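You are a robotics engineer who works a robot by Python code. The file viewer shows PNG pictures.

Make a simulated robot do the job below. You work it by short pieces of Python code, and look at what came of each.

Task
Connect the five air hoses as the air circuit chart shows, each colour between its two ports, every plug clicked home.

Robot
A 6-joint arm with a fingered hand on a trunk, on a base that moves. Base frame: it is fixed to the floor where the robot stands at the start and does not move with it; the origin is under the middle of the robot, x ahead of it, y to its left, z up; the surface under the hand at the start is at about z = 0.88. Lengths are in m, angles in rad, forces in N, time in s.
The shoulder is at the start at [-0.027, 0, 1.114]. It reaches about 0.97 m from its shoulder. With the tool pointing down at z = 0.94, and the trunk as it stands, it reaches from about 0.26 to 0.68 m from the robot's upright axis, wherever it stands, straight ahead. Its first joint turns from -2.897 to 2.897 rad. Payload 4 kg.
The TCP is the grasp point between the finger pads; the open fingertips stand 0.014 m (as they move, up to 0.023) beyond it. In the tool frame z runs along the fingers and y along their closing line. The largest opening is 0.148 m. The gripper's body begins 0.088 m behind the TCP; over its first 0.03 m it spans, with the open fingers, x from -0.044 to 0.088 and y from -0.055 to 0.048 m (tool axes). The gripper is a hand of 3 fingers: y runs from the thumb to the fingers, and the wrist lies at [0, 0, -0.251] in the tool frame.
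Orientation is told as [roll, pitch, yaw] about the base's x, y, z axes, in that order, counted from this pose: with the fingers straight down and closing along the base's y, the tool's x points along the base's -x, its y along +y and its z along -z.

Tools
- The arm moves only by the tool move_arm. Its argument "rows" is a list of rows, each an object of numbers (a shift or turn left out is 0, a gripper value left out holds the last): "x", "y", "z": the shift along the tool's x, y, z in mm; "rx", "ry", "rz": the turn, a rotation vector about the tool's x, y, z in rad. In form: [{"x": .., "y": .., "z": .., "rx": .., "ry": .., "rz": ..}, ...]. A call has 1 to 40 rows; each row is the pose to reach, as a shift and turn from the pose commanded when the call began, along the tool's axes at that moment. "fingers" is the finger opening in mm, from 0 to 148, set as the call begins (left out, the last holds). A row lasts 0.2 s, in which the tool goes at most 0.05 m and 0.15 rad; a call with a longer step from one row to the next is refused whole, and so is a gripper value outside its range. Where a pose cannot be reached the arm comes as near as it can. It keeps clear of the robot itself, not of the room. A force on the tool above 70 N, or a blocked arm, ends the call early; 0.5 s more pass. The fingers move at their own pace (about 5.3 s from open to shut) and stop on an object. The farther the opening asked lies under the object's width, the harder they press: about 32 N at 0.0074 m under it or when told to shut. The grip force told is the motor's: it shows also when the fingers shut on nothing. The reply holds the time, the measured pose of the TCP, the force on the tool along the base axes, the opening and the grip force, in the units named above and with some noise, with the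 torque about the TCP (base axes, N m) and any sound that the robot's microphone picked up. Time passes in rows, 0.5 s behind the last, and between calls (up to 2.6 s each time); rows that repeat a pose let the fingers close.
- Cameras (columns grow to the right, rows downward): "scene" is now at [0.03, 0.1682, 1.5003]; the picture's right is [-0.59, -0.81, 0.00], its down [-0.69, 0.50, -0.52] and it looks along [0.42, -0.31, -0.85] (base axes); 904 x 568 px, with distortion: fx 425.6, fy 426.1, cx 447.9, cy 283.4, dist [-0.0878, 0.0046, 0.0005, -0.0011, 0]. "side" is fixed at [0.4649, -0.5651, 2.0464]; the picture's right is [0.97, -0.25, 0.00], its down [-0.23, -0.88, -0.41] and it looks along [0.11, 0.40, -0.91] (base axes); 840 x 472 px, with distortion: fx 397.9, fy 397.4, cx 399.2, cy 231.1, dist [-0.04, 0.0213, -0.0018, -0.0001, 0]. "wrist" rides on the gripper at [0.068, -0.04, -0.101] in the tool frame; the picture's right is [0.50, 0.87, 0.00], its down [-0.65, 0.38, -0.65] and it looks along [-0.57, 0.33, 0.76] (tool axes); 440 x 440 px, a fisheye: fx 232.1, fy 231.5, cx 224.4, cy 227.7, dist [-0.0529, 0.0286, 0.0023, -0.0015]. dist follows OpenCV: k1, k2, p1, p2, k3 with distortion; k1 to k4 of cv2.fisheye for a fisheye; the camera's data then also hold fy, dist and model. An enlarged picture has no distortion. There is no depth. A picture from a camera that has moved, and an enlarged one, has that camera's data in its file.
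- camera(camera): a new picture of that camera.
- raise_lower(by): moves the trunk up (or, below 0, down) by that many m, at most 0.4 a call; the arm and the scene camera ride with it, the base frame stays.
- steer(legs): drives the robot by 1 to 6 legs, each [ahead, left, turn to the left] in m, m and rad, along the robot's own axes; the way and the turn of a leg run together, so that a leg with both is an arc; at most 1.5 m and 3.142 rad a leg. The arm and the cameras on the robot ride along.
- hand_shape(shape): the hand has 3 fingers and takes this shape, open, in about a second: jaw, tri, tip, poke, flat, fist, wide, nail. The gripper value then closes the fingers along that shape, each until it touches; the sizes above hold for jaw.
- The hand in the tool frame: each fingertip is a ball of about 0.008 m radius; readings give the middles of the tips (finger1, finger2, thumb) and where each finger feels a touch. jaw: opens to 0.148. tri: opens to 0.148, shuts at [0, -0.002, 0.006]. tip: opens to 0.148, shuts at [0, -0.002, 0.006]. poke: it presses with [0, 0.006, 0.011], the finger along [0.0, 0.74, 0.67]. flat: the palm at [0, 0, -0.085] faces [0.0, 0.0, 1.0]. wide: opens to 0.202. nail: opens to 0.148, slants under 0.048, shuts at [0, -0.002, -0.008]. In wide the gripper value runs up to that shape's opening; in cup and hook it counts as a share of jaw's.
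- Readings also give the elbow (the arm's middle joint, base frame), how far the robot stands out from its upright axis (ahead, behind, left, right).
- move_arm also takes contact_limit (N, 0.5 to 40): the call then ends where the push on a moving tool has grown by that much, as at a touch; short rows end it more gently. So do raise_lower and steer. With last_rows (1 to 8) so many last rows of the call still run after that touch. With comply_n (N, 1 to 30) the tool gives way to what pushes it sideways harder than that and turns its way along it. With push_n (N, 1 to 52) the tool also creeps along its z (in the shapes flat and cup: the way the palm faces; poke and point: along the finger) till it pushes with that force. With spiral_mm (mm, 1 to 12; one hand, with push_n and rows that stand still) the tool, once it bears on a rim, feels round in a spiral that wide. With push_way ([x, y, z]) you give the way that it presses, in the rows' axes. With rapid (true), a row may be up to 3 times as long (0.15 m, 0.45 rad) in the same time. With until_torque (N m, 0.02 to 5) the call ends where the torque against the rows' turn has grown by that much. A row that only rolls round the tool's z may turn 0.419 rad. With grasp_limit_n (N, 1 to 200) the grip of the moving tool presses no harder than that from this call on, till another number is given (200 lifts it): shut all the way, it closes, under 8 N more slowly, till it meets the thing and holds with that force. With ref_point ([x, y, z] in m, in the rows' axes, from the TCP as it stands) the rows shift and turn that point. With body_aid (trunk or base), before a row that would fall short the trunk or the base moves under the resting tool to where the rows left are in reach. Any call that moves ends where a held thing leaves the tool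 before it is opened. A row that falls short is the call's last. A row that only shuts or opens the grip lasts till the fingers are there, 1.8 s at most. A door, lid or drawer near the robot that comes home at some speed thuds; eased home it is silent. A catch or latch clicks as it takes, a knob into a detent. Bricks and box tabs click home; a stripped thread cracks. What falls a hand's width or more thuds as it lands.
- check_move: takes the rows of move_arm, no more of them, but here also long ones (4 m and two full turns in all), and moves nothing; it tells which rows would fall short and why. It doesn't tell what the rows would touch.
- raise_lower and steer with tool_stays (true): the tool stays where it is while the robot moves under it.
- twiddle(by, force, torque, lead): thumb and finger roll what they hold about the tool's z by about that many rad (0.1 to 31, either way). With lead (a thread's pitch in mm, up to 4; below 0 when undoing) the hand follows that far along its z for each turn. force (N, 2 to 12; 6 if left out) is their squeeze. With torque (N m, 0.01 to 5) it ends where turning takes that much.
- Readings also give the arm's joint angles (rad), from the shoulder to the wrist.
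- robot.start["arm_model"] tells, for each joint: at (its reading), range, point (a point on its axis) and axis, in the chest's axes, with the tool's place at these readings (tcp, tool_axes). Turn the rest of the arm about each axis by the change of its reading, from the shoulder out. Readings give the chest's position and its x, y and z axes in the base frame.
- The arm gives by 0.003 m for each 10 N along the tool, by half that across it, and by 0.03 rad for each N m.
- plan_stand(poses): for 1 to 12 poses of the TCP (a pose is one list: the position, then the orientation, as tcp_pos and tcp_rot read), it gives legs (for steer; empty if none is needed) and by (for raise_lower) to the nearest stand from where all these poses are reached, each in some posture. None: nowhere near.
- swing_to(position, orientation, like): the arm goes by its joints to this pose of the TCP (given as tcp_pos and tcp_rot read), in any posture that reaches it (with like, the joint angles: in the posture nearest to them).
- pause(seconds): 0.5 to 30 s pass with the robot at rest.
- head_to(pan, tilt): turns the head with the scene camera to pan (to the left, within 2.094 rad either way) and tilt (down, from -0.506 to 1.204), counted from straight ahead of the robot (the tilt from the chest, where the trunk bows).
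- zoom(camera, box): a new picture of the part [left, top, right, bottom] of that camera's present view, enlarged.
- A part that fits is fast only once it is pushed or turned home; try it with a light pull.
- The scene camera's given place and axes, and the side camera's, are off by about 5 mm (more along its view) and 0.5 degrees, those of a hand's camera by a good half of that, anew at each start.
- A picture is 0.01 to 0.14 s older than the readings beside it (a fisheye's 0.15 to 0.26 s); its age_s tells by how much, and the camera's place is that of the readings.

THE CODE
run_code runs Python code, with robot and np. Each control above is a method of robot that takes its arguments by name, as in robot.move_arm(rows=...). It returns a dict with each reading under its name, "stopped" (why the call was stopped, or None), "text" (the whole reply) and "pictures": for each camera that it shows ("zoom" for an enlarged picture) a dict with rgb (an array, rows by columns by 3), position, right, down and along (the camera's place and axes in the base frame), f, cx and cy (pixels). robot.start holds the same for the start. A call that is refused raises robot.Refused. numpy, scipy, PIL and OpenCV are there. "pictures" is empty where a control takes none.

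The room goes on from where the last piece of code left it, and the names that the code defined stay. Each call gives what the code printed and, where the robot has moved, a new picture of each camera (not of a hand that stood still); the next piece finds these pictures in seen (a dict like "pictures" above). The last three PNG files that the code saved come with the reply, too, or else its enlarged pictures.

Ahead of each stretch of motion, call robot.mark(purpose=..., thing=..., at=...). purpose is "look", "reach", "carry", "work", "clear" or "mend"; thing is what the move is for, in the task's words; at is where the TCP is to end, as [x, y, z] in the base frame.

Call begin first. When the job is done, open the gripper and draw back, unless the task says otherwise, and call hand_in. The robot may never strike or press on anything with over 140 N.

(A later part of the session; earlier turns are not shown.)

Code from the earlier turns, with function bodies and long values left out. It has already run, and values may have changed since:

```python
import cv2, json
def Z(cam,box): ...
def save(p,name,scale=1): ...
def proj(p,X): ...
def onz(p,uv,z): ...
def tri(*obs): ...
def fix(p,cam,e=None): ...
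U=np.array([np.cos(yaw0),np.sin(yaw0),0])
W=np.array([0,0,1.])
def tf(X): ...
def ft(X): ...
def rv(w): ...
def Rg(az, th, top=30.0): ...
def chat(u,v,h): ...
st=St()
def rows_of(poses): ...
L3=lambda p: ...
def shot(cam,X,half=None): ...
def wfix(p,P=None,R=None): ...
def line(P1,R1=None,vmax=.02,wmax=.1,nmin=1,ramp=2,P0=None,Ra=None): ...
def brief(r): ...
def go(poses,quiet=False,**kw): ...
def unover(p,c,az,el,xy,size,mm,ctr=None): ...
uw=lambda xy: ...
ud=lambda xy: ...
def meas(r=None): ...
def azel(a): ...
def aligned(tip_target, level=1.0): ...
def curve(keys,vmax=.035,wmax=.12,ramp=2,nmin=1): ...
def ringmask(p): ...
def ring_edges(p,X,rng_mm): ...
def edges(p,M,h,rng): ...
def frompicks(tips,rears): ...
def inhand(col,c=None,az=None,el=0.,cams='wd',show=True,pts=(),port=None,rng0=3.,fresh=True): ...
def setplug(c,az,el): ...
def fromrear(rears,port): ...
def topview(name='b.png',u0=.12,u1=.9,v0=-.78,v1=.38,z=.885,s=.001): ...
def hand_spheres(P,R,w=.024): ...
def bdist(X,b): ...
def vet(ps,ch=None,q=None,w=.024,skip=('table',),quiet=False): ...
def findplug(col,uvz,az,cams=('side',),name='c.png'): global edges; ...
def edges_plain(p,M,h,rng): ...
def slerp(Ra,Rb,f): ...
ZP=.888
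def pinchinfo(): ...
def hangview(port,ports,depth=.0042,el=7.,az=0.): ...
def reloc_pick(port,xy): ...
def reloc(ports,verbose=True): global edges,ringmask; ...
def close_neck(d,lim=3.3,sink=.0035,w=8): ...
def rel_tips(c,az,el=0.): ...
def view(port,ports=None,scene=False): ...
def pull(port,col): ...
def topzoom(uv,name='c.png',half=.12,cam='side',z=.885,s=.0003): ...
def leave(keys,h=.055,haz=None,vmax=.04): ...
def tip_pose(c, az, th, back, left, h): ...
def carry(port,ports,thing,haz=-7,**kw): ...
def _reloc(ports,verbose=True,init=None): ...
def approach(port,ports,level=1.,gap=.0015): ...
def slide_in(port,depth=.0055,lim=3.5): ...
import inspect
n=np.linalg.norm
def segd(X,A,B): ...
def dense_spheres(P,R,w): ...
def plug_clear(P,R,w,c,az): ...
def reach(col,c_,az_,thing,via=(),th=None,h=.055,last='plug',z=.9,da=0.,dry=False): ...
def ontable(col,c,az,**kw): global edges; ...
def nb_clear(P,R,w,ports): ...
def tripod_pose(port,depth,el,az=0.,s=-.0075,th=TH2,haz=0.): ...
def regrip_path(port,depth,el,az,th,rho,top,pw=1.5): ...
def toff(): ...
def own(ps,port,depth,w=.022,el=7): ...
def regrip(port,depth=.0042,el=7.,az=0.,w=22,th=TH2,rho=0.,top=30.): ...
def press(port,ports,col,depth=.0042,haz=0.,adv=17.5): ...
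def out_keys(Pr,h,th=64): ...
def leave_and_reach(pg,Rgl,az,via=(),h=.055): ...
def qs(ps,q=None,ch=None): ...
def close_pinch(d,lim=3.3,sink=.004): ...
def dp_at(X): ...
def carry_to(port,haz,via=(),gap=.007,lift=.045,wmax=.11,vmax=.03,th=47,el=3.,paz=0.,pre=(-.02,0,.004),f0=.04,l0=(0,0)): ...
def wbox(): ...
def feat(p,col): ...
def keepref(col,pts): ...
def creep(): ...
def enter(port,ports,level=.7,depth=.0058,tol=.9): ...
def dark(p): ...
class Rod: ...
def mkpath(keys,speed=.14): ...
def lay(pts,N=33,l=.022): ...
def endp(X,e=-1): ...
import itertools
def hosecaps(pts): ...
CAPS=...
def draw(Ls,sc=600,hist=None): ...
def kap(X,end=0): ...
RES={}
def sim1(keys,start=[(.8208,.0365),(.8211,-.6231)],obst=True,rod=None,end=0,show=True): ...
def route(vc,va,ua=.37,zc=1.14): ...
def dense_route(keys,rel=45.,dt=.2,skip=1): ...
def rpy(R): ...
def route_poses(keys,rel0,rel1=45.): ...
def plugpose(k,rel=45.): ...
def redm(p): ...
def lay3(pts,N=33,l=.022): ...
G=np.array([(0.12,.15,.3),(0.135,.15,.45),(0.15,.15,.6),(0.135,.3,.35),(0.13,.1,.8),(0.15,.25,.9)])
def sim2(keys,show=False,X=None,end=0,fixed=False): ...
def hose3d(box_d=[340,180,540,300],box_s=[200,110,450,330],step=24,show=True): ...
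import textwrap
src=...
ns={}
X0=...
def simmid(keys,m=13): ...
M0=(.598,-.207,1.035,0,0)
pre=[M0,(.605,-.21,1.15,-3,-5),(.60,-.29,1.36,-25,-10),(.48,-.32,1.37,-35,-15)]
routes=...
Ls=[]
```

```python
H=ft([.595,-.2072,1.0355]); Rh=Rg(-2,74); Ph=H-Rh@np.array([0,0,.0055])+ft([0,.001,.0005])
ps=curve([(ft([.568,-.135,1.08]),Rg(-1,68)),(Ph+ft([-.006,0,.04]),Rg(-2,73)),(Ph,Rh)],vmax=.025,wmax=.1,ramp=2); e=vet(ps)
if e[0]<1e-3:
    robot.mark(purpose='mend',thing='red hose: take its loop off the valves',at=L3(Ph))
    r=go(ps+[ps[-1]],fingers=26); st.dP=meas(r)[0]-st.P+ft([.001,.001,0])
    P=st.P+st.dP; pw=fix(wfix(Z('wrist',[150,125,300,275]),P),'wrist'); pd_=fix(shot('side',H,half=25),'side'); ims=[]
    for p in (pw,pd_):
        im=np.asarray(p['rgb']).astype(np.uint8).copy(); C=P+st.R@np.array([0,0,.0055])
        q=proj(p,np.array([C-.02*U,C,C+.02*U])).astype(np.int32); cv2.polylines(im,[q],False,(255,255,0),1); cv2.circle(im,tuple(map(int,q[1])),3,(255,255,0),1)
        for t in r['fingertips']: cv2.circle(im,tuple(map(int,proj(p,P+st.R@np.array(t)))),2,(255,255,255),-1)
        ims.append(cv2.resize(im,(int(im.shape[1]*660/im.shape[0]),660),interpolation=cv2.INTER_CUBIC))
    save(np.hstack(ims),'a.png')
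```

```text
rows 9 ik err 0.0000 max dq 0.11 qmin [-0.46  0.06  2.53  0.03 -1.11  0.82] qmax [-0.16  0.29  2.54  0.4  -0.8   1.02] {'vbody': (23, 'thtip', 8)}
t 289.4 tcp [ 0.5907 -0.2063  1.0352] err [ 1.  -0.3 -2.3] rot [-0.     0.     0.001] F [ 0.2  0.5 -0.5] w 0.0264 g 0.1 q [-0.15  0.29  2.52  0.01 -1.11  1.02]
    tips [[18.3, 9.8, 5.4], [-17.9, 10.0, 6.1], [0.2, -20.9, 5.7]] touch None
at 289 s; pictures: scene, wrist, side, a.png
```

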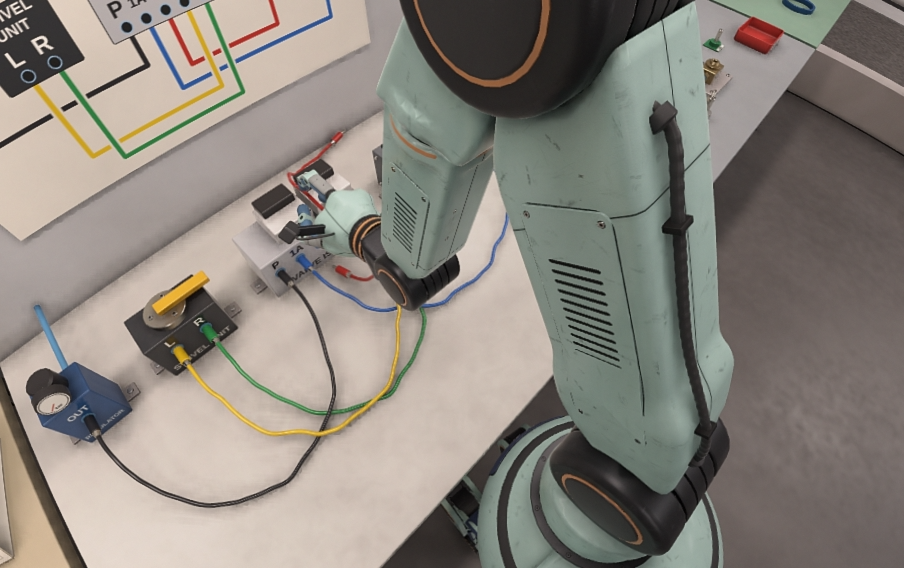

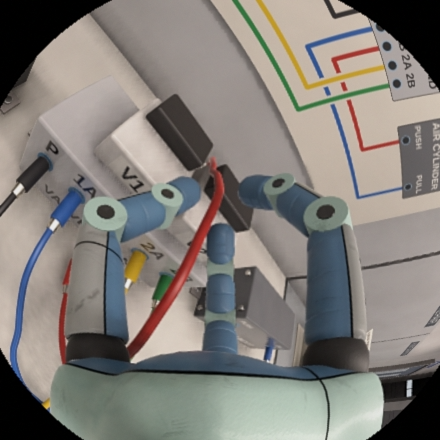

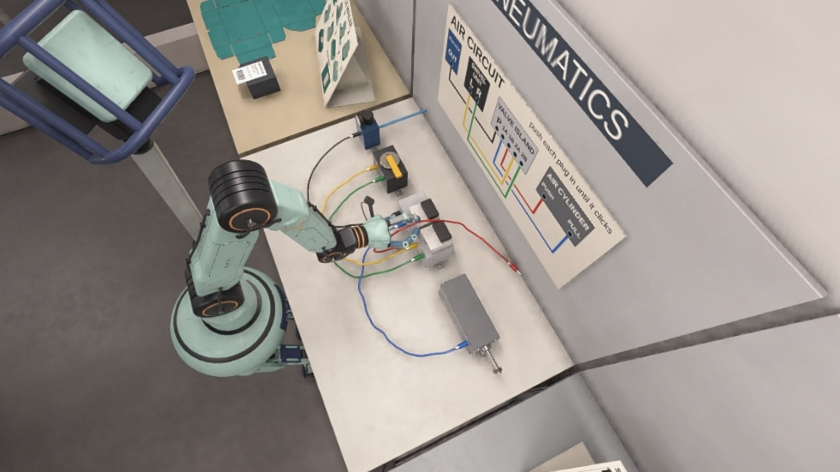

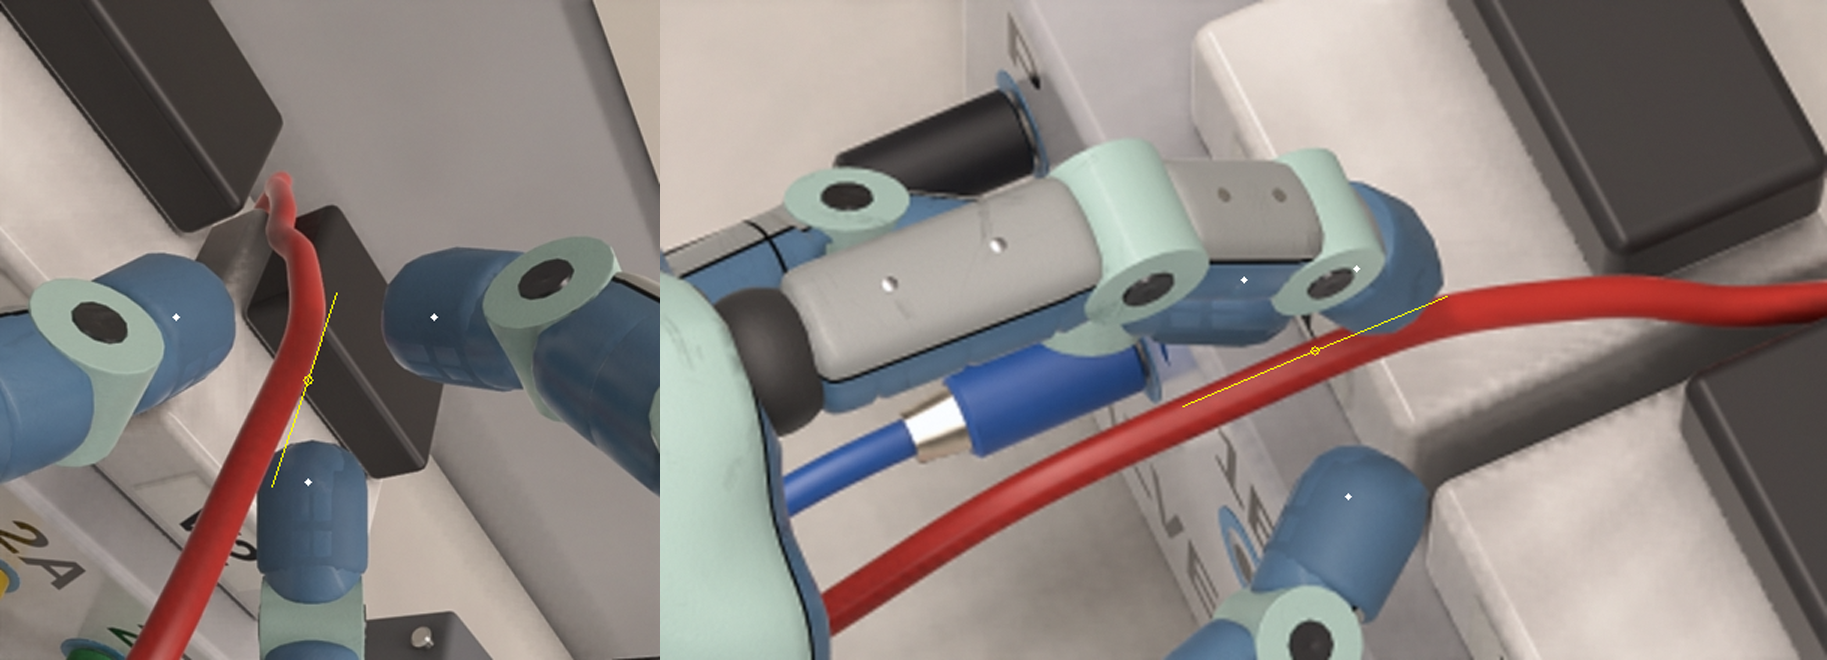

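```python
P_=st.P+ft([0,.0003,-.0047])
r=go([(P_,st.R)]*5,fingers=0,grasp_limit_n=10)
pw=Z('wrist',[150,125,300,275]); pd_=shot('side',H,half=25)
save(np.hstack([cv2.resize(np.asarray(p['rgb']).astype(np.uint8),(int(p['rgb'].shape[1]*660/p['rgb'].shape[0]),660),interpolation=cv2.INTER_CUBIC) for p in (pw,pd_)]),'a.png')
```

```text
t 290.9 tcp [ 0.5909 -0.2072  1.0322] err [ 1.2 -1.5 -0.6] rot [-0.     0.     0.001] F [ 0.5 -0.2  0.8] w 0.0 g 9.3 q [-0.15  0.31  2.52  0.01 -1.12  1.02]
    tips [[8.0, 4.8, 7.9], [-8.6, 6.1, 8.5], [-0.2, -9.4, 7.2]] touch None
    !! mean force: [0.14, -0.24, 0.08]
at 291 s; pictures: scene, wrist, side, a.png
```

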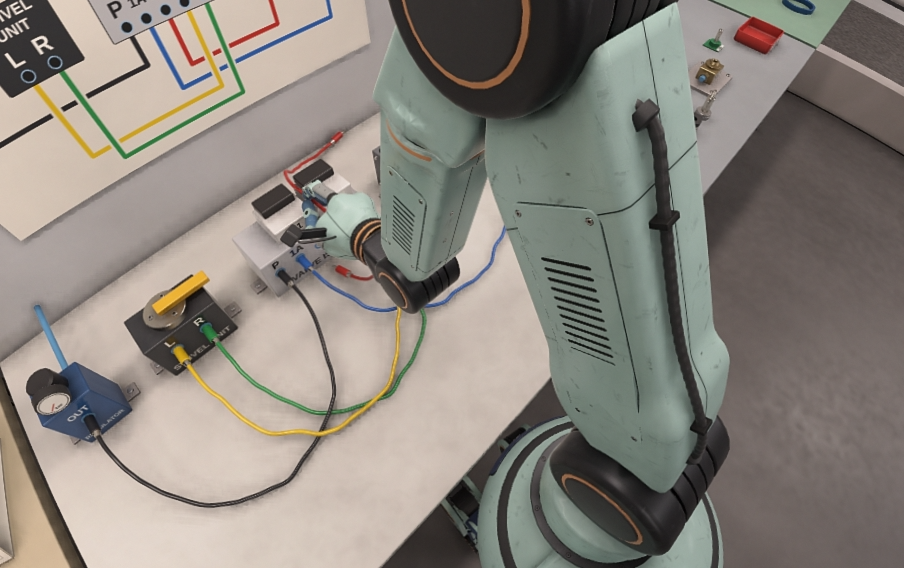

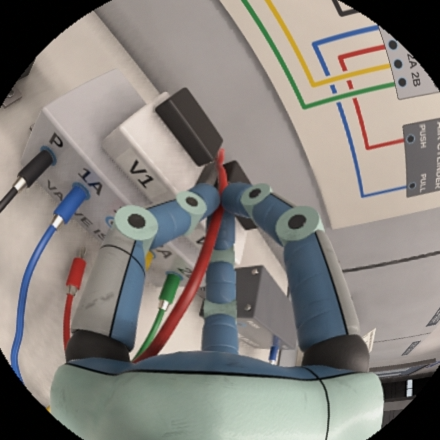

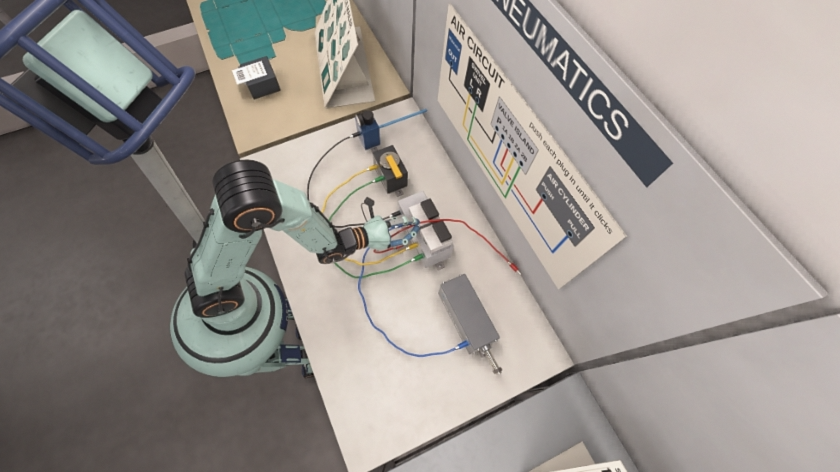

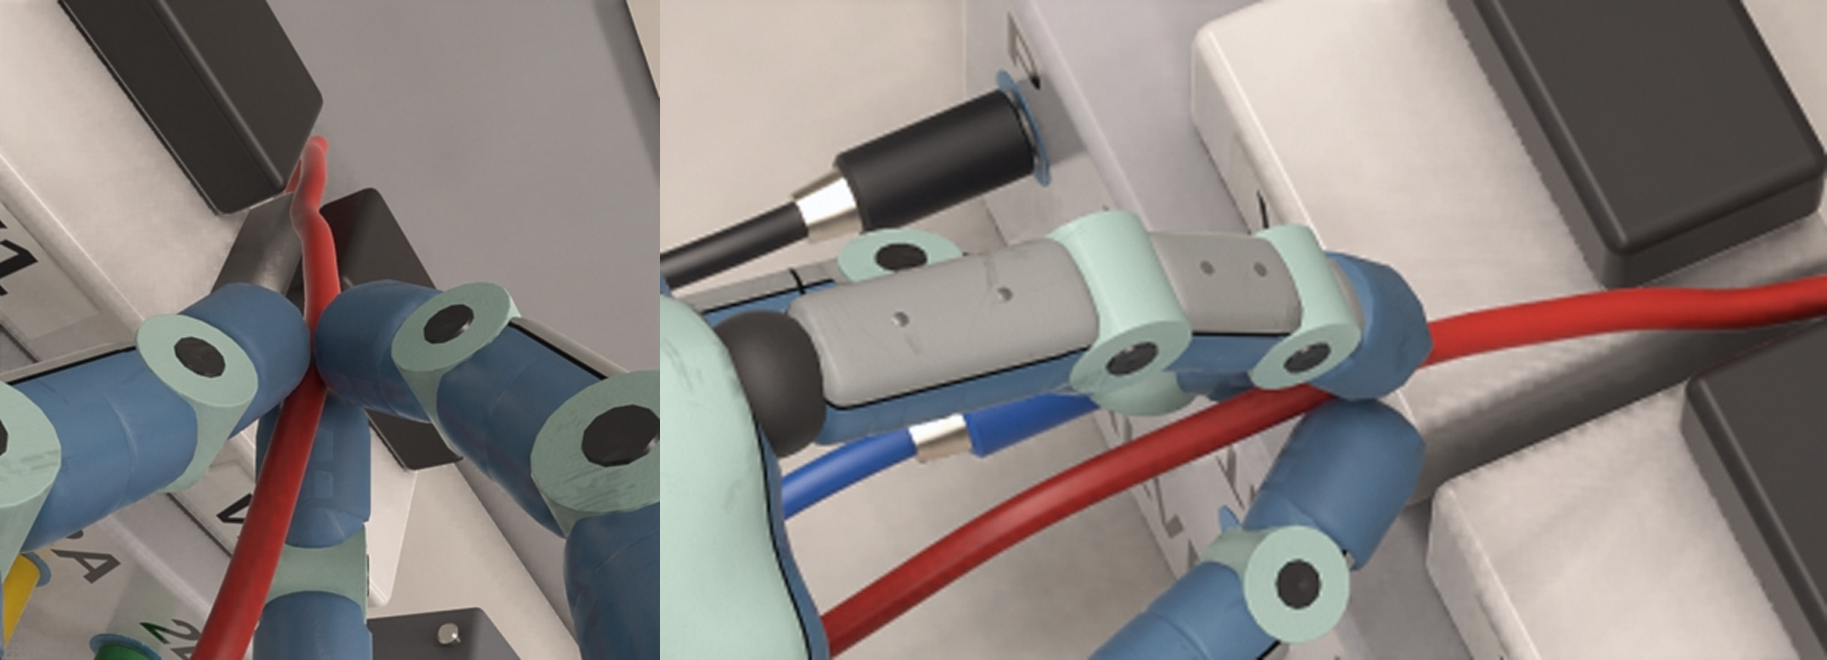

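```python
ps=curve([(ft([.602,-.21,1.15]),Rg(-4,72)),(ft([.595,-.30,1.38]),Rg(-27,68))],vmax=.028,wmax=.1,ramp=3); e=vet(ps,w=.004)
t=robot.check_move(rows=rows_of(ps))['text']; print(t)
if e[0]<1e-3 and e[1]<.4 and t.startswith('every row'):
    robot.mark(purpose='mend',thing='red hose: lift it over the units to the free front of the table',at=L3(ft([.275,-.25,.925])))
    r=go(ps)
```

```text
rows 17 ik err 0.0000 max dq 0.26 qmin [-0.26 -0.29  1.88  0.03 -1.1  -0.88] qmax [-0.16  0.28  2.53  2.04 -0.38  1.02] {'vbody': (28, 'thtip', 0)}
every row is in reach
fingertips at the last pose, as now bent (base frame): [[0.649, -0.199, 1.385], [0.642, -0.206, 1.371], [0.647, -0.189, 1.372]]
t 294.7 tcp [ 0.5955 -0.3008  1.3791] err [ 0.5 -0.8 -0.9] rot [-0.002 -0.002  0.006] F [-0.1 -0.3 -0.4] w 0.0 g 10.2 q [-0.2  -0.29  1.88  2.04 -0.52 -0.88]
    tips [[8.0, 4.8, 7.9], [-6.3, 6.2, 6.6], [-0.2, -9.4, 7.2]] touch None
at 295 s; pictures: scene, wrist, side
```

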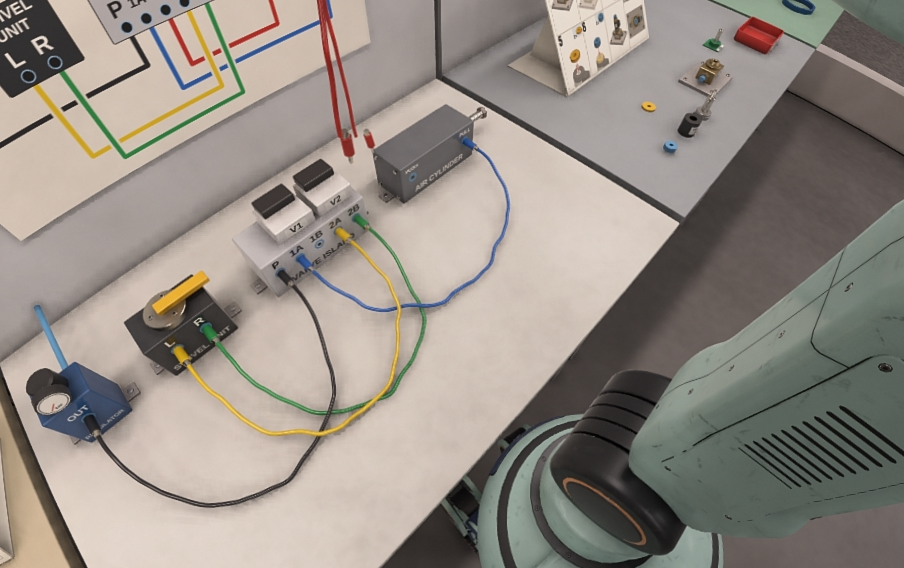

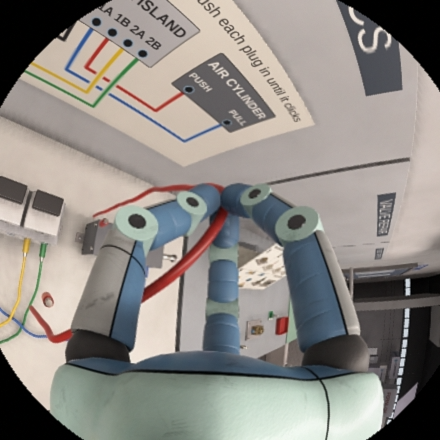

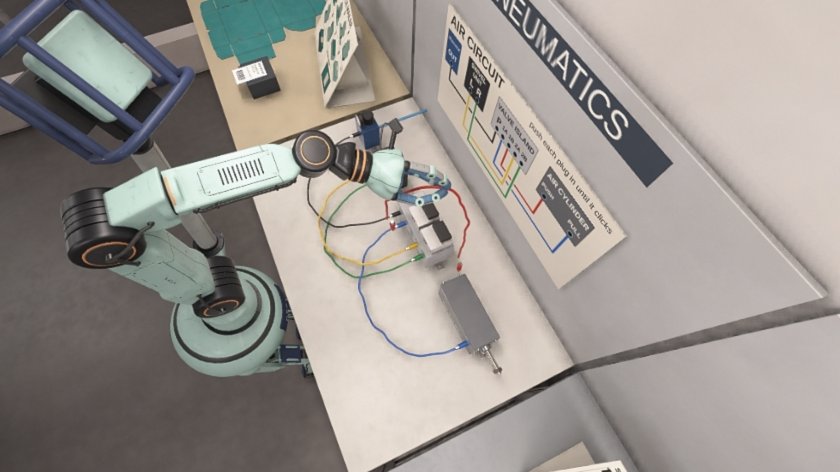

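```python
pd_=fix(robot.camera(camera='side')['pictures']['side'],'side'); ps_=fix(robot.camera(camera='scene')['pictures']['scene'],'scene')
for nm,a,b in [('rR',(459,267),(369,141)),('rL',(393,227),(348,147))]:
    X,e=tri((pd_,np.array(a,float)),(ps_,np.array(b,float))); print(nm,tf(X),np.round(e,4))
save(np.asarray(Z('scene',[270,0,450,200])['rgb']).astype(np.uint8),'a.png')
Gk=G.copy(); G=np.array(list(itertools.product([.11,.135,.16],[.15,.35],[.4])))
rod=Rod([X0]*len(G),*G.T); p,T=mkpath([M0,(.605,-.21,1.15,-4,-8),(.60,-.303,1.377,-27,-12)]); L=rod.run(p,T+3,end=13)
for g,X in zip(G,L[-1]): print(g,X[-2].round(3),X[1].round(3))
G=Gk
ch=chat(-.035,-.196,0); P_=st.P.copy(); st.P=st.P+ft([-.12,0,0])
keys=[(ft([.35,-.50,1.34]),Rg(-72,50)),(ft([.32,-.47,1.225]),Rg(-80,38)),(ft([.295,-.35,1.085]),Rg(-84,36)),(ft([.277,-.25,.98]),Rg(-86,42)),(ft([.275,-.235,.925]),Rg(-86,52))]
ps=curve(keys,vmax=.03,wmax=.1,ramp=3); vet(ps,ch=ch,w=.004); print(qs(ps,ch=ch)[:,2:6].T.round(1)); st.P=P_
```

```text
rR [ 0.6565 -0.3684  1.0107] [0. 0.]
rL [ 0.5154 -0.2451  1.157 ] [0.0004 0.0004]
[0.11 0.15 0.4 ] [ 0.672 -0.34   1.014] [ 0.497 -0.25   1.175]
[0.11 0.35 0.4 ] [ 0.66  -0.334  1.009] [ 0.521 -0.263  1.163]
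[0.135 0.15  0.4  ] [ 0.699 -0.353  1.023] [ 0.459 -0.231  1.199]
[0.135 0.35  0.4  ] [ 0.68  -0.344  1.017] [ 0.493 -0.248  1.178]
[0.16 0.15 0.4 ] [ 0.73  -0.369  1.035] [ 0.424 -0.213  1.232]
[0.16 0.35 0.4 ] [ 0.703 -0.356  1.025] [ 0.463 -0.233  1.197]
rows 30 ik err 0.0000 max dq 0.15 qmin [-0.61 -0.31  1.69  2.05 -1.08 -1.11] qmax [ 0.21  0.47  2.35  2.48 -0.53  0.83] {}
[[ 1.9  1.9  1.9  1.9  1.8  1.8  1.8  1.8  1.7  1.7  1.7  1.7  1.8  1.8  1.9  1.9  2.   2.1  2.1  2.2  2.2  2.3  2.3  2.3  2.3  2.4  2.4  2.3  2.3  2.3]
 [ 2.1  2.1  2.2  2.2  2.3  2.3  2.4  2.4  2.4  2.4  2.4  2.4  2.5  2.5  2.5  2.5  2.4  2.4  2.4  2.3  2.3  2.3  2.3  2.2  2.2  2.2  2.1  2.1  2.1  2. ]
 [-0.5 -0.5 -0.5 -0.6 -0.6 -0.6 -0.7 -0.7 -0.8 -0.9 -1.  -1.  -1.  -1.  -1.  -1.  -1.  -1.  -1.  -1.  -1.  -1.  -1.  -1.  -1.  -1.  -1.  -1.  -1.1 -1.1]
 [-0.9 -0.9 -1.  -1.  -1.1 -1.1 -1.1 -1.1 -1.1 -1.  -1.  -0.9 -0.9 -0.8 -0.8 -0.7 -0.6 -0.5 -0.4 -0.3 -0.2 -0.1  0.1  0.2  0.3  0.5  0.6  0.7  0.8  0.8]]
at 298 s; pictures: a.png
```

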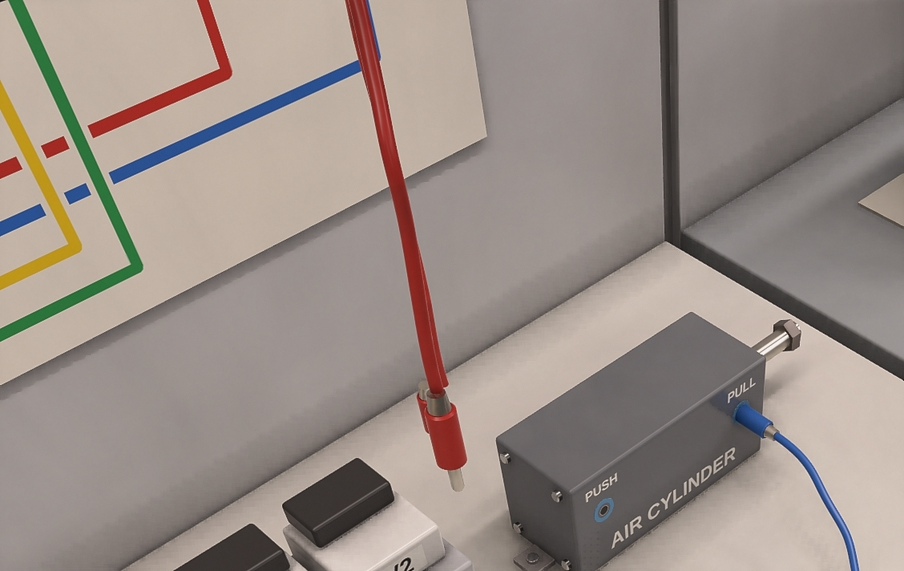

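```python
G=np.array(list(itertools.product([.10,.115,.13,.15],[.25,.4,.6,.9],[.12,.2,.3])))
rod=Rod([X0]*len(G),*G.T); p,T=mkpath([M0,(.605,-.21,1.15,-4,-8),(.60,-.303,1.377,-27,-12)]); L=rod.run(p,T+3,end=13); Hh=L[-1]
rod=Rod([lay([(.239,.178),(.30,-.10),(.35,-.22),(.38,-.38),(.38,-.47)])]*len(G),*G.T)
p,T=mkpath([(.239,.178,.888,101),(.239,.178,.933,97),(.35,.11,.975,58),(.45,-.06,.98,13),(.492,-.172,.958,-4),(.558,-.152,.935,-3),(.582,-.152,.935,0)]); Lb=rod.run(p,T+.7,obst=False)[-1]
sc=[]
for g,Xh,Xb in zip(G,Hh,Lb):
    sp=n((Xh[-2]-Xh[1])[:2]); e=endp(Xb); sc.append((abs(sp-.187)/.02+abs(Xh[1,2]-1.157)/.01+n(e[:2]-[.421,-.543])/.02+abs(e[3]+37.6)/8+abs(Xb[:,0].min()-.28)/.02,g.tolist(),round(sp,3),e.tolist()))
for s in sorted(sc)[:8]: print(s)
```

```text
(np.float64(3.672324880950928), [0.115, 0.25, 0.2], np.float64(0.184), [0.404, -0.529, 0.887, -34.0])
(np.float64(4.056131640768893), [0.1, 0.25, 0.12], np.float64(0.15), [0.402, -0.531, 0.887, -37.0])
(np.float64(4.338513458326134), [0.13, 0.4, 0.2], np.float64(0.191), [0.395, -0.524, 0.886, -36.0])
(np.float64(4.373080505283771), [0.115, 0.25, 0.3], np.float64(0.184), [0.401, -0.517, 0.887, -35.0])
(np.float64(4.647692459590598), [0.115, 0.4, 0.12], np.float64(0.16), [0.392, -0.529, 0.886, -40.0])
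(np.float64(5.173246780681301), [0.13, 0.4, 0.3], np.float64(0.191), [0.396, -0.515, 0.886, -33.0])
(np.float64(5.218810850736697), [0.1, 0.25, 0.2], np.float64(0.15), [0.4, -0.516, 0.887, -35.0])
(np.float64(5.338539494025474), [0.115, 0.4, 0.2], np.float64(0.16), [0.397, -0.517, 0.886, -33.0])
at 298 s; pictures: none, as the robot has not moved
```

```python
G=np.array([(.115,.25,.2),(.13,.4,.2),(.115,.25,.3),(.13,.4,.35),(.105,.15,.25),(.115,.25,.5)])
CAPS=np.concatenate([CAPS[:20],hosecaps([(.40,-.44,.880),(.378,-.36,.880),(.383,-.27,.880),(.42,-.20,.884)]),hosecaps([(.39,-.235,.88),(.355,-.18,.88),(.334,-.11,.88),(.345,0,.88)])])
def simmid(keys,m=13,show=False):
    rod=Rod([X0]*len(G),*G.T); rod.caps=CAPS; p,T=mkpath(keys); L=rod.run(p,T+.5,end=m); L2=rod.run(None,1.5)
    if show:
        for i in range(11,len(L),2): print('  ',p(i*.3)[0].round(2),'rL',np.median(L[i,:,0],0).round(2),'rR',np.median(L[i,:,-1],0).round(2))
    print('   rL',[endp(X,0)[[0,1,3]].tolist() for X in L2[-1]],'\n   rR',[endp(X)[[0,1,3]].tolist() for X in L2[-1]],'umin',L2[-1,:,:,0].min().round(3)); return np.concatenate([L,L2])
pre=[M0,(.605,-.21,1.15,-4,-8),(.60,-.303,1.377,-27,-12),(.48,-.303,1.377,-27,-12)]
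routes={'line':pre+[(.35,-.50,1.34,-72,-30),(.32,-.47,1.225,-80,-42),(.295,-.35,1.085,-84,-44),(.277,-.25,.98,-86,-38),(.275,-.235,.925,-86,-25)],
'line2':pre+[(.35,-.40,1.34,-72,-30),(.32,-.35,1.225,-80,-45),(.295,-.17,1.10,-84,-55),(.28,-.17,1.03,-86,-50),(.275,-.22,.925,-86,-25)],
'U':pre+[(.53,-.52,1.33,-75,-12),(.53,-.52,1.24,-85,-12),(.50,-.47,1.14,-85,-12),(.37,-.46,1.04,-85,-12),(.28,-.45,.925,-80,-12)],
'U2':pre+[(.50,-.52,1.33,-70,-12),(.50,-.52,1.24,-75,-12),(.40,-.42,1.14,-70,-20),(.30,-.45,1.03,-65,-25),(.25,-.48,.925,-65,-20)],
'U3':pre+[(.46,-.52,1.33,-60,-12),(.46,-.52,1.24,-60,-20),(.32,-.32,1.14,-65,-30),(.28,-.38,1.05,-70,-30),(.25,-.45,.925,-70,-20)],
'U4':pre+[(.42,-.46,1.33,-60,-12),(.42,-.46,1.24,-60,-20),(.31,-.24,1.14,-70,-35),(.28,-.28,1.05,-75,-35),(.255,-.36,.925,-78,-20)]}
Ls=[]
for k,v in routes.items(): print(k); Ls.append(simmid(v)); RES[k]=Ls[-1]
draw(Ls)
```

```text
line
   rL [[0.266, 0.03, 89.0], [0.264, 0.031, 89.0], [0.295, -0.161, 15.0], [0.266, -0.199, 14.0], [0.297, -0.104, 40.0], [0.295, -0.201, -30.0]] 
   rR [[0.372, -0.615, -71.0], [0.363, -0.618, -73.0], [0.339, -0.62, -33.0], [0.34, -0.617, -23.0], [0.408, -0.602, -27.0], [0.331, -0.579, -53.0]] umin 0.078
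line2
   rL [[0.275, 0.045, 86.0], [0.274, 0.045, 86.0], [0.275, 0.046, 87.0], [0.273, 0.045, 85.0], [0.274, 0.045, 86.0], [0.276, 0.044, 78.0]] 
   rR [[0.398, -0.591, -63.0], [0.39, -0.593, -65.0], [0.38, -0.596, -68.0], [0.385, -0.594, -65.0], [0.422, -0.58, -58.0], [0.379, -0.595, -82.0]] umin 0.254
U
   rL [[0.425, -0.257, 30.0], [0.425, -0.255, 31.0], [0.459, -0.308, 14.0], [0.46, -0.334, 8.0], [0.434, -0.263, 29.0], [0.461, -0.339, 2.0]] 
   rR [[0.588, -0.656, -14.0], [0.585, -0.661, -11.0], [0.569, -0.638, -2.0], [0.542, -0.63, 3.0], [0.589, -0.658, -18.0], [0.531, -0.617, 9.0]] umin 0.243
U2
   rL [[0.29, -0.233, 62.0], [0.283, -0.232, 64.0], [0.326, -0.248, 49.0], [0.332, -0.25, 51.0], [0.307, -0.239, 56.0], [0.335, -0.269, 39.0]] 
   rR [[0.577, -0.667, -13.0], [0.574, -0.669, -11.0], [0.579, -0.656, -10.0], [0.567, -0.646, 0.0], [0.581, -0.661, -15.0], [0.591, -0.609, 0.0]] umin 0.224
U3
   rL [[0.231, -0.191, 82.0], [0.23, -0.192, 82.0], [0.237, -0.191, 82.0], [0.239, -0.191, 81.0], [0.231, -0.191, 82.0], [0.246, -0.193, 74.0]] 
   rR [[0.564, -0.65, -12.0], [0.56, -0.653, -11.0], [0.564, -0.632, -5.0], [0.554, -0.63, 0.0], [0.57, -0.637, -11.0], [0.585, -0.607, -12.0]] umin 0.215
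U4
   rL [[0.239, -0.098, 85.0], [0.239, -0.098, 85.0], [0.243, -0.098, 84.0], [0.245, -0.098, 84.0], [0.24, -0.097, 85.0], [0.252, -0.045, 68.0]] 
   rR [[0.519, -0.63, -27.0], [0.513, -0.634, -27.0], [0.525, -0.615, -22.0], [0.519, -0.609, -16.0], [0.53, -0.616, -25.0], [0.423, -0.516, 4.0]] umin 0.174
at 298 s; pictures: b.png
```

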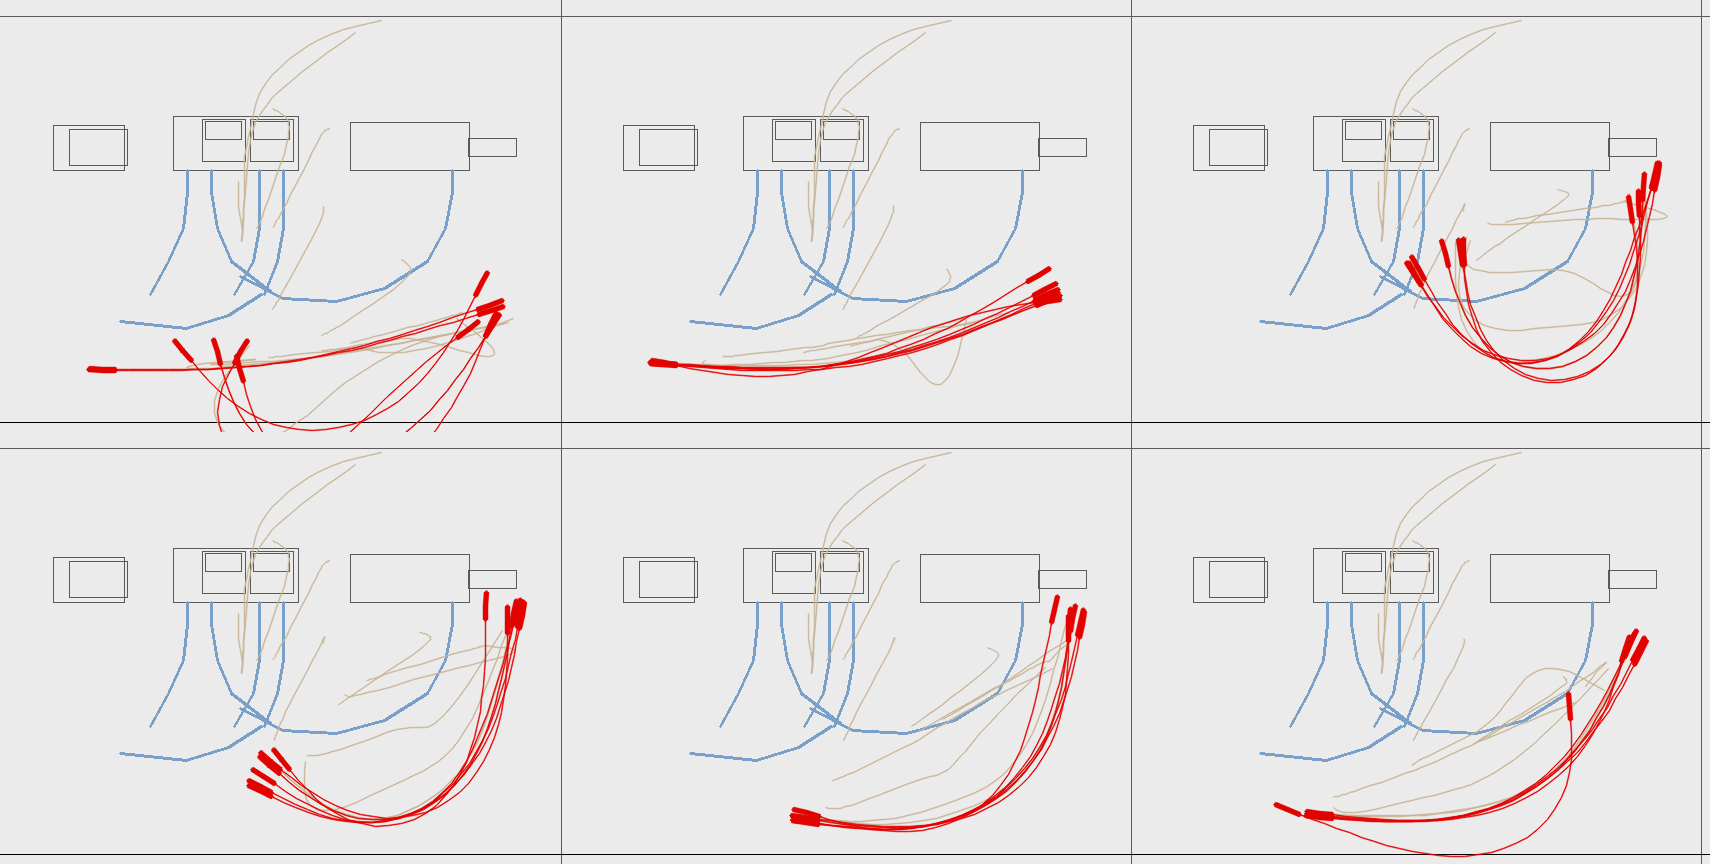

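```python
line3=pre+[(.335,-.40,1.34,-74,-30),(.305,-.35,1.225,-83,-45),(.283,-.17,1.10,-86,-53),(.27,-.17,1.03,-87,-50),(.267,-.22,.92,-87,-25)]
RES['line3']=simmid(line3)
keys=[(ft([k[0],k[1]+.004,k[2]+.004]),Rg(k[3],80+k[4])) for k in line3[4:]]
ch=chat(-.035,-.196,0); P_=st.P.copy(); st.P=st.P+ft([-.12,0,0]); ps=curve(keys,vmax=.028,wmax=.1,ramp=3); e=vet(ps,ch=ch,w=.004); st.P=P_
if e[0]<1e-3 and e[1]<.4:
    leg=ft([-.12,0,0]); b0=np.array(st.last['robot x, y, heading']); r=robot.steer(legs=[[float(leg[0]),float(leg[1]),0.]]); st.last=r
    b1=np.array(r['robot x, y, heading']); print(r['stopped'],tf(np.r_[(b1-b0)[:2],0]),b1)
    Rz=rv([0,0,b1[2]-b0[2]]); st.P=Rz@(st.P-np.r_[b0[:2],0])+np.r_[b1[:2],0]; st.R=Rz@st.R; brief(r)
    ps=curve(keys,vmax=.028,wmax=.1,ramp=3); e=vet(ps,w=.004); t=robot.check_move(rows=rows_of(ps))['text']; print(t)
    if not r['stopped'] and e[0]<1e-3 and t.startswith('every row'): r=go(ps)
```

```text
rL [[0.269, 0.045, 86.0], [0.268, 0.045, 86.0], [0.27, 0.046, 87.0], [0.267, 0.045, 86.0], [0.268, 0.045, 86.0], [0.267, 0.044, 80.0]] 
   rR [[0.379, -0.595, -65.0], [0.366, -0.599, -68.0], [0.358, -0.6, -70.0], [0.362, -0.599, -67.0], [0.4, -0.586, -60.0], [0.357, -0.6, -84.0]] umin 0.248
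rows 32 ik err 0.0000 max dq 0.14 qmin [-0.7  -0.34  1.76  2.06 -1.31 -0.9 ] qmax [-0.13  0.52  2.29  2.58 -0.54  0.87] {}
None [-0.1162 -0.0036  0.    ] [ 0.0024 -0.2024  0.003 ]
t 301.8 tcp [ 0.4742 -0.3012  1.3799] err [-5.   0.9 -0.1] rot [-0.005 -0.001  0.   ] F [ 0.3  0.4 -1.5] w 0.0 g 10.1 q [-0.19 -0.29  1.88  2.03 -0.52 -0.88]
    tips [[8.0, 4.8, 7.9], [-6.3, 6.2, 6.6], [-0.2, -9.4, 7.2]] touch None
rows 32 ik err 0.0000 max dq 0.14 qmin [-0.71 -0.33  1.75  2.06 -1.32 -0.91] qmax [-0.14  0.52  2.28  2.59 -0.54  0.86] {}
every row is in reach
fingertips at the last pose, as now bent (base frame): [[0.3, -0.181, 0.925], [0.291, -0.176, 0.916], [0.306, -0.172, 0.913]]
t 309.0 tcp [ 0.2637 -0.2166  0.9215] err [-3.3 -0.6 -2.5] rot [-0.006  0.001 -0.002] F [ 0.1  0.5 -0.2] w 0.0 g 10.3 q [-0.69  0.52  2.29  2.1  -1.15  0.88]
    tips [[8.0, 4.8, 7.9], [-4.7, 5.8, 7.9], [-0.2, -9.4, 7.2]] touch None
at 309 s; pictures: scene, wrist, side
```

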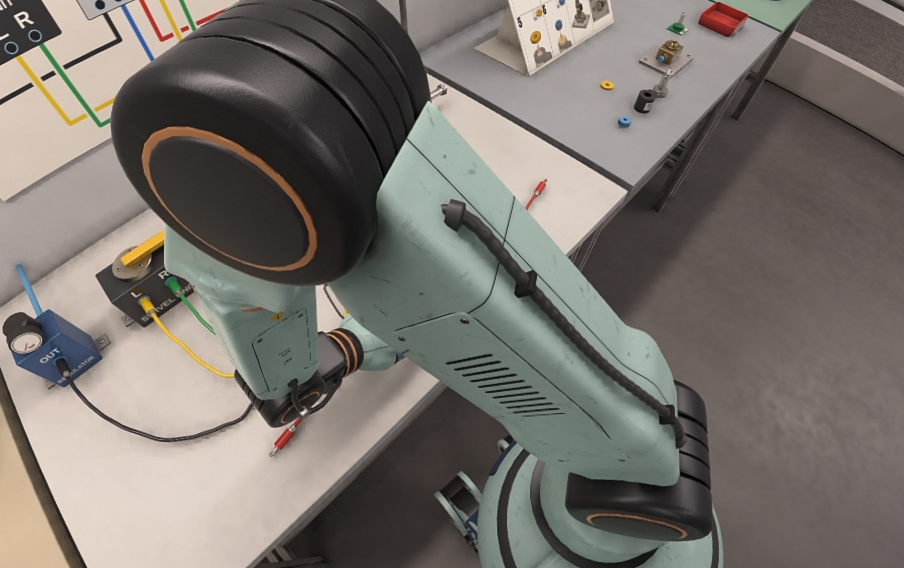

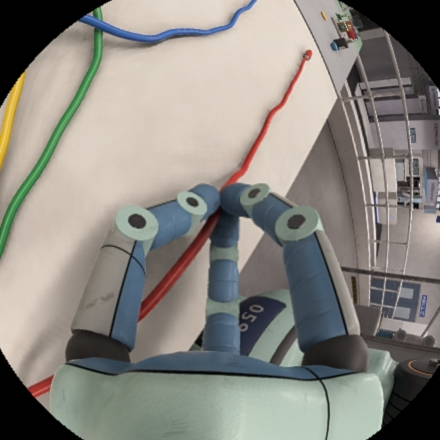

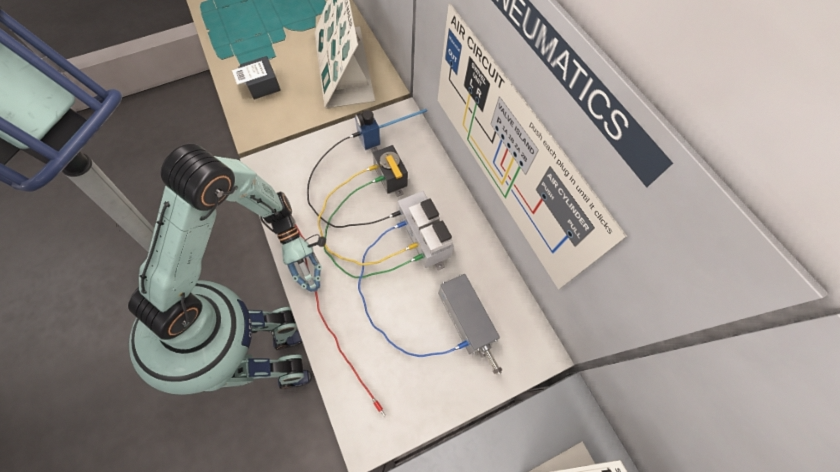

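```python
robot.mark(purpose='clear',thing='red hose',at=L3(st.P+.03*W))
P_=st.P-.012*W
r=go([(P_,st.R)]*4,fingers=24,grasp_limit_n=5)
p=fix(robot.camera(camera='scene')['pictures']['scene'],'scene'); X=tf(onz(p,(285,438),ZP)); print(X)
crL,arL=findplug('r',X[:2],88,cams=('scene',),name='c.png')
```

```text
t 310.3 tcp [ 0.2643 -0.2173  0.9112] err [-2.7 -1.3 -0.8] rot [-0.005 -0.001  0.   ] F [ 1.  -0.2 -0.3] w 0.0256 g 0.0 q [-0.68  0.56  2.29  2.09 -1.13  0.9 ]
    tips [[18.3, 9.2, 6.3], [-18.2, 9.9, 5.7], [-0.5, -20.0, 5.9]] touch None
    !! mean force: [-0.05, -0.28, -0.23]
[0.2713 0.0403 0.888 ]
found r [0.2709 0.0485 0.888 ] 99.9 [105] 0.05
at 310 s; pictures: scene, wrist, side, c.png
```

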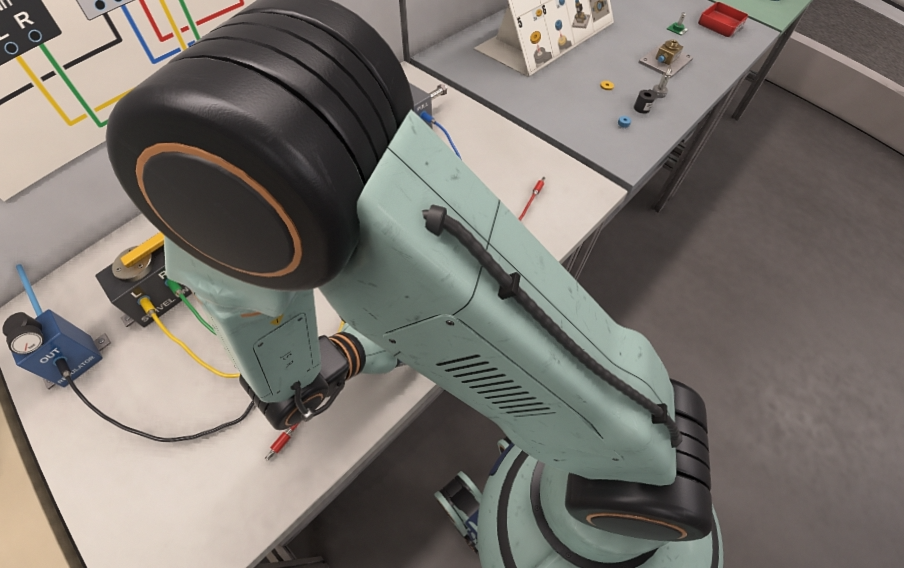

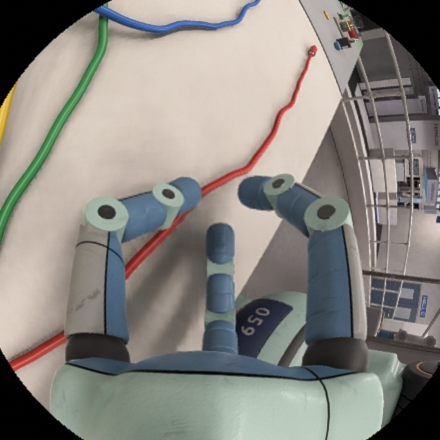

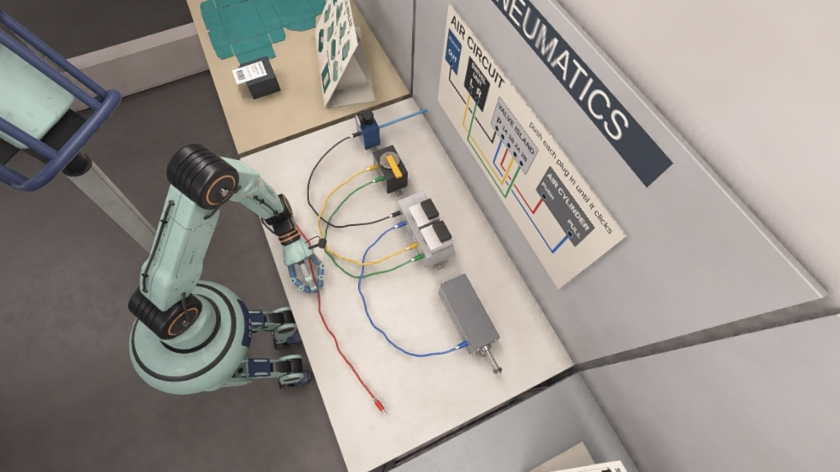

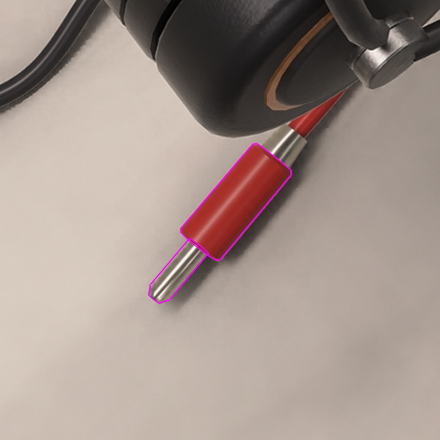

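```python
crL,arL=findplug('r',tf(crL)[:2],arL,cams=('scene',),name='c.png')
p=fix(seen['side'],'side'); X=tf(onz(p,(378,406),ZP)); crR,arR=findplug('r',X[:2],-80,cams=('side',),name='a.png')
cl,cr=tf(crL),tf(crR); XS=lay([cl[:2],(.264,-.22),(.285,-.42),cr[:2]])
kL=(cl[0],cl[1],.888,arL,0); KE=[(.556,-.192,.9345,0,1),(.582,-.192,.935,0,0)]
routes={'a':[kL,(cl[0],cl[1],.935,arL-3,3),(.385,-.02,.985,52,6),(.48,-.15,.98,15,4),(.535,-.192,.955,1,2)]+KE,
'b':[kL,(cl[0],cl[1],.935,arL-3,3),(.40,0.,.985,55,6),(.52,-.11,.985,20,4),(.553,-.185,.965,2,2)]+KE}
Ls=[]
for k,v in routes.items(): print(k); Ls.append(sim2(v,X=XS))
for L in Ls[:2]:
  e=endp(L[-1,2]); kR=(e[0],e[1],.888,e[3],0); KE2=[(.556,-.41,.9345,0,1),(.57,-.41,.935,0,0)]
  for v in ([kR,(e[0],e[1],.935,e[3]+2,3),(.47,-.51,.98,-20,5),(.548,-.42,.962,-3,2)]+KE2,[kR,(e[0],e[1],.935,e[3]+2,3),(.48,-.52,.985,-22,5),(.555,-.445,.975,-3,2)]+KE2):
    Ls.append(sim2(v,X=L[-1,2],end=-1,fixed=True))
draw(Ls)
```

```text
found r [0.2709 0.0485 0.888 ] 100.0 [105] 0.05
found r [ 0.3119 -0.598   0.888 ] -75.4 [81] 0.04
a
   max k 10 final yaw [-2. -2. -2. -2. -2. -0.] pitch [-5. -5. -5. -5. -5. -5.] zmax [0.94 0.94 0.94 0.94 0.94 0.94]
    [[0.316, -0.636, -66.0], [0.315, -0.639, -68.0], [0.315, -0.624, -65.0], [0.314, -0.623, -65.0], [0.315, -0.626, -65.0], [0.313, -0.609, -72.0]]
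b
   max k 10 final yaw [-0. -0.  1.  0.  1.  1.] pitch [-5. -5. -5. -5. -5. -5.] zmax [0.94 0.94 0.94 0.94 0.94 0.94]
    [[0.312, -0.606, -66.0], [0.31, -0.613, -66.0], [0.312, -0.604, -71.0], [0.312, -0.606, -70.0], [0.312, -0.603, -71.0], [0.313, -0.605, -79.0]]
   max k 9 final yaw [-2. -2. -2. -2. -2. -3.] pitch [-8. -6. -8. -6. -9. -8.] zmax [0.94 0.94 0.94 0.94 0.94 0.94]
    [[0.57, -0.41, 0.0], [0.57, -0.41, 0.0], [0.57, -0.41, 0.0], [0.57, -0.41, 0.0], [0.57, -0.41, 0.0], [0.57, -0.41, 0.0]]
   max k 10 final yaw [-2. -2. -3. -2. -3. -4.] pitch [-8. -6. -8. -6. -9. -8.] zmax [0.94 0.94 0.94 0.94 0.94 0.94]
    [[0.57, -0.41, 0.0], [0.57, -0.41, 0.0], [0.57, -0.41, 0.0], [0.57, -0.41, 0.0], [0.57, -0.41, 0.0], [0.57, -0.41, 0.0]]
   max k 9 final yaw [-2. -2. -2. -2. -2. -2.] pitch [-8. -6. -8. -6. -9. -8.] zmax [0.94 0.94 0.94 0.94 0.94 0.94]
    [[0.57, -0.41, 0.0], [0.57, -0.41, 0.0], [0.57, -0.41, 0.0], [0.57, -0.41, 0.0], [0.57, -0.41, 0.0], [0.57, -0.41, 0.0]]
   max k 10 final yaw [-2. -2. -2. -2. -2. -3.] pitch [-8. -6. -8. -6. -9. -8.] zmax [0.94 0.94 0.94 0.94 0.94 0.94]
    [[0.57, -0.41, 0.0], [0.57, -0.41, 0.0], [0.57, -0.41, 0.0], [0.57, -0.41, 0.0], [0.57, -0.41, 0.0], [0.57, -0.41, 0.0]]
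at 310 s; pictures: c.png, a.png, b.png
```

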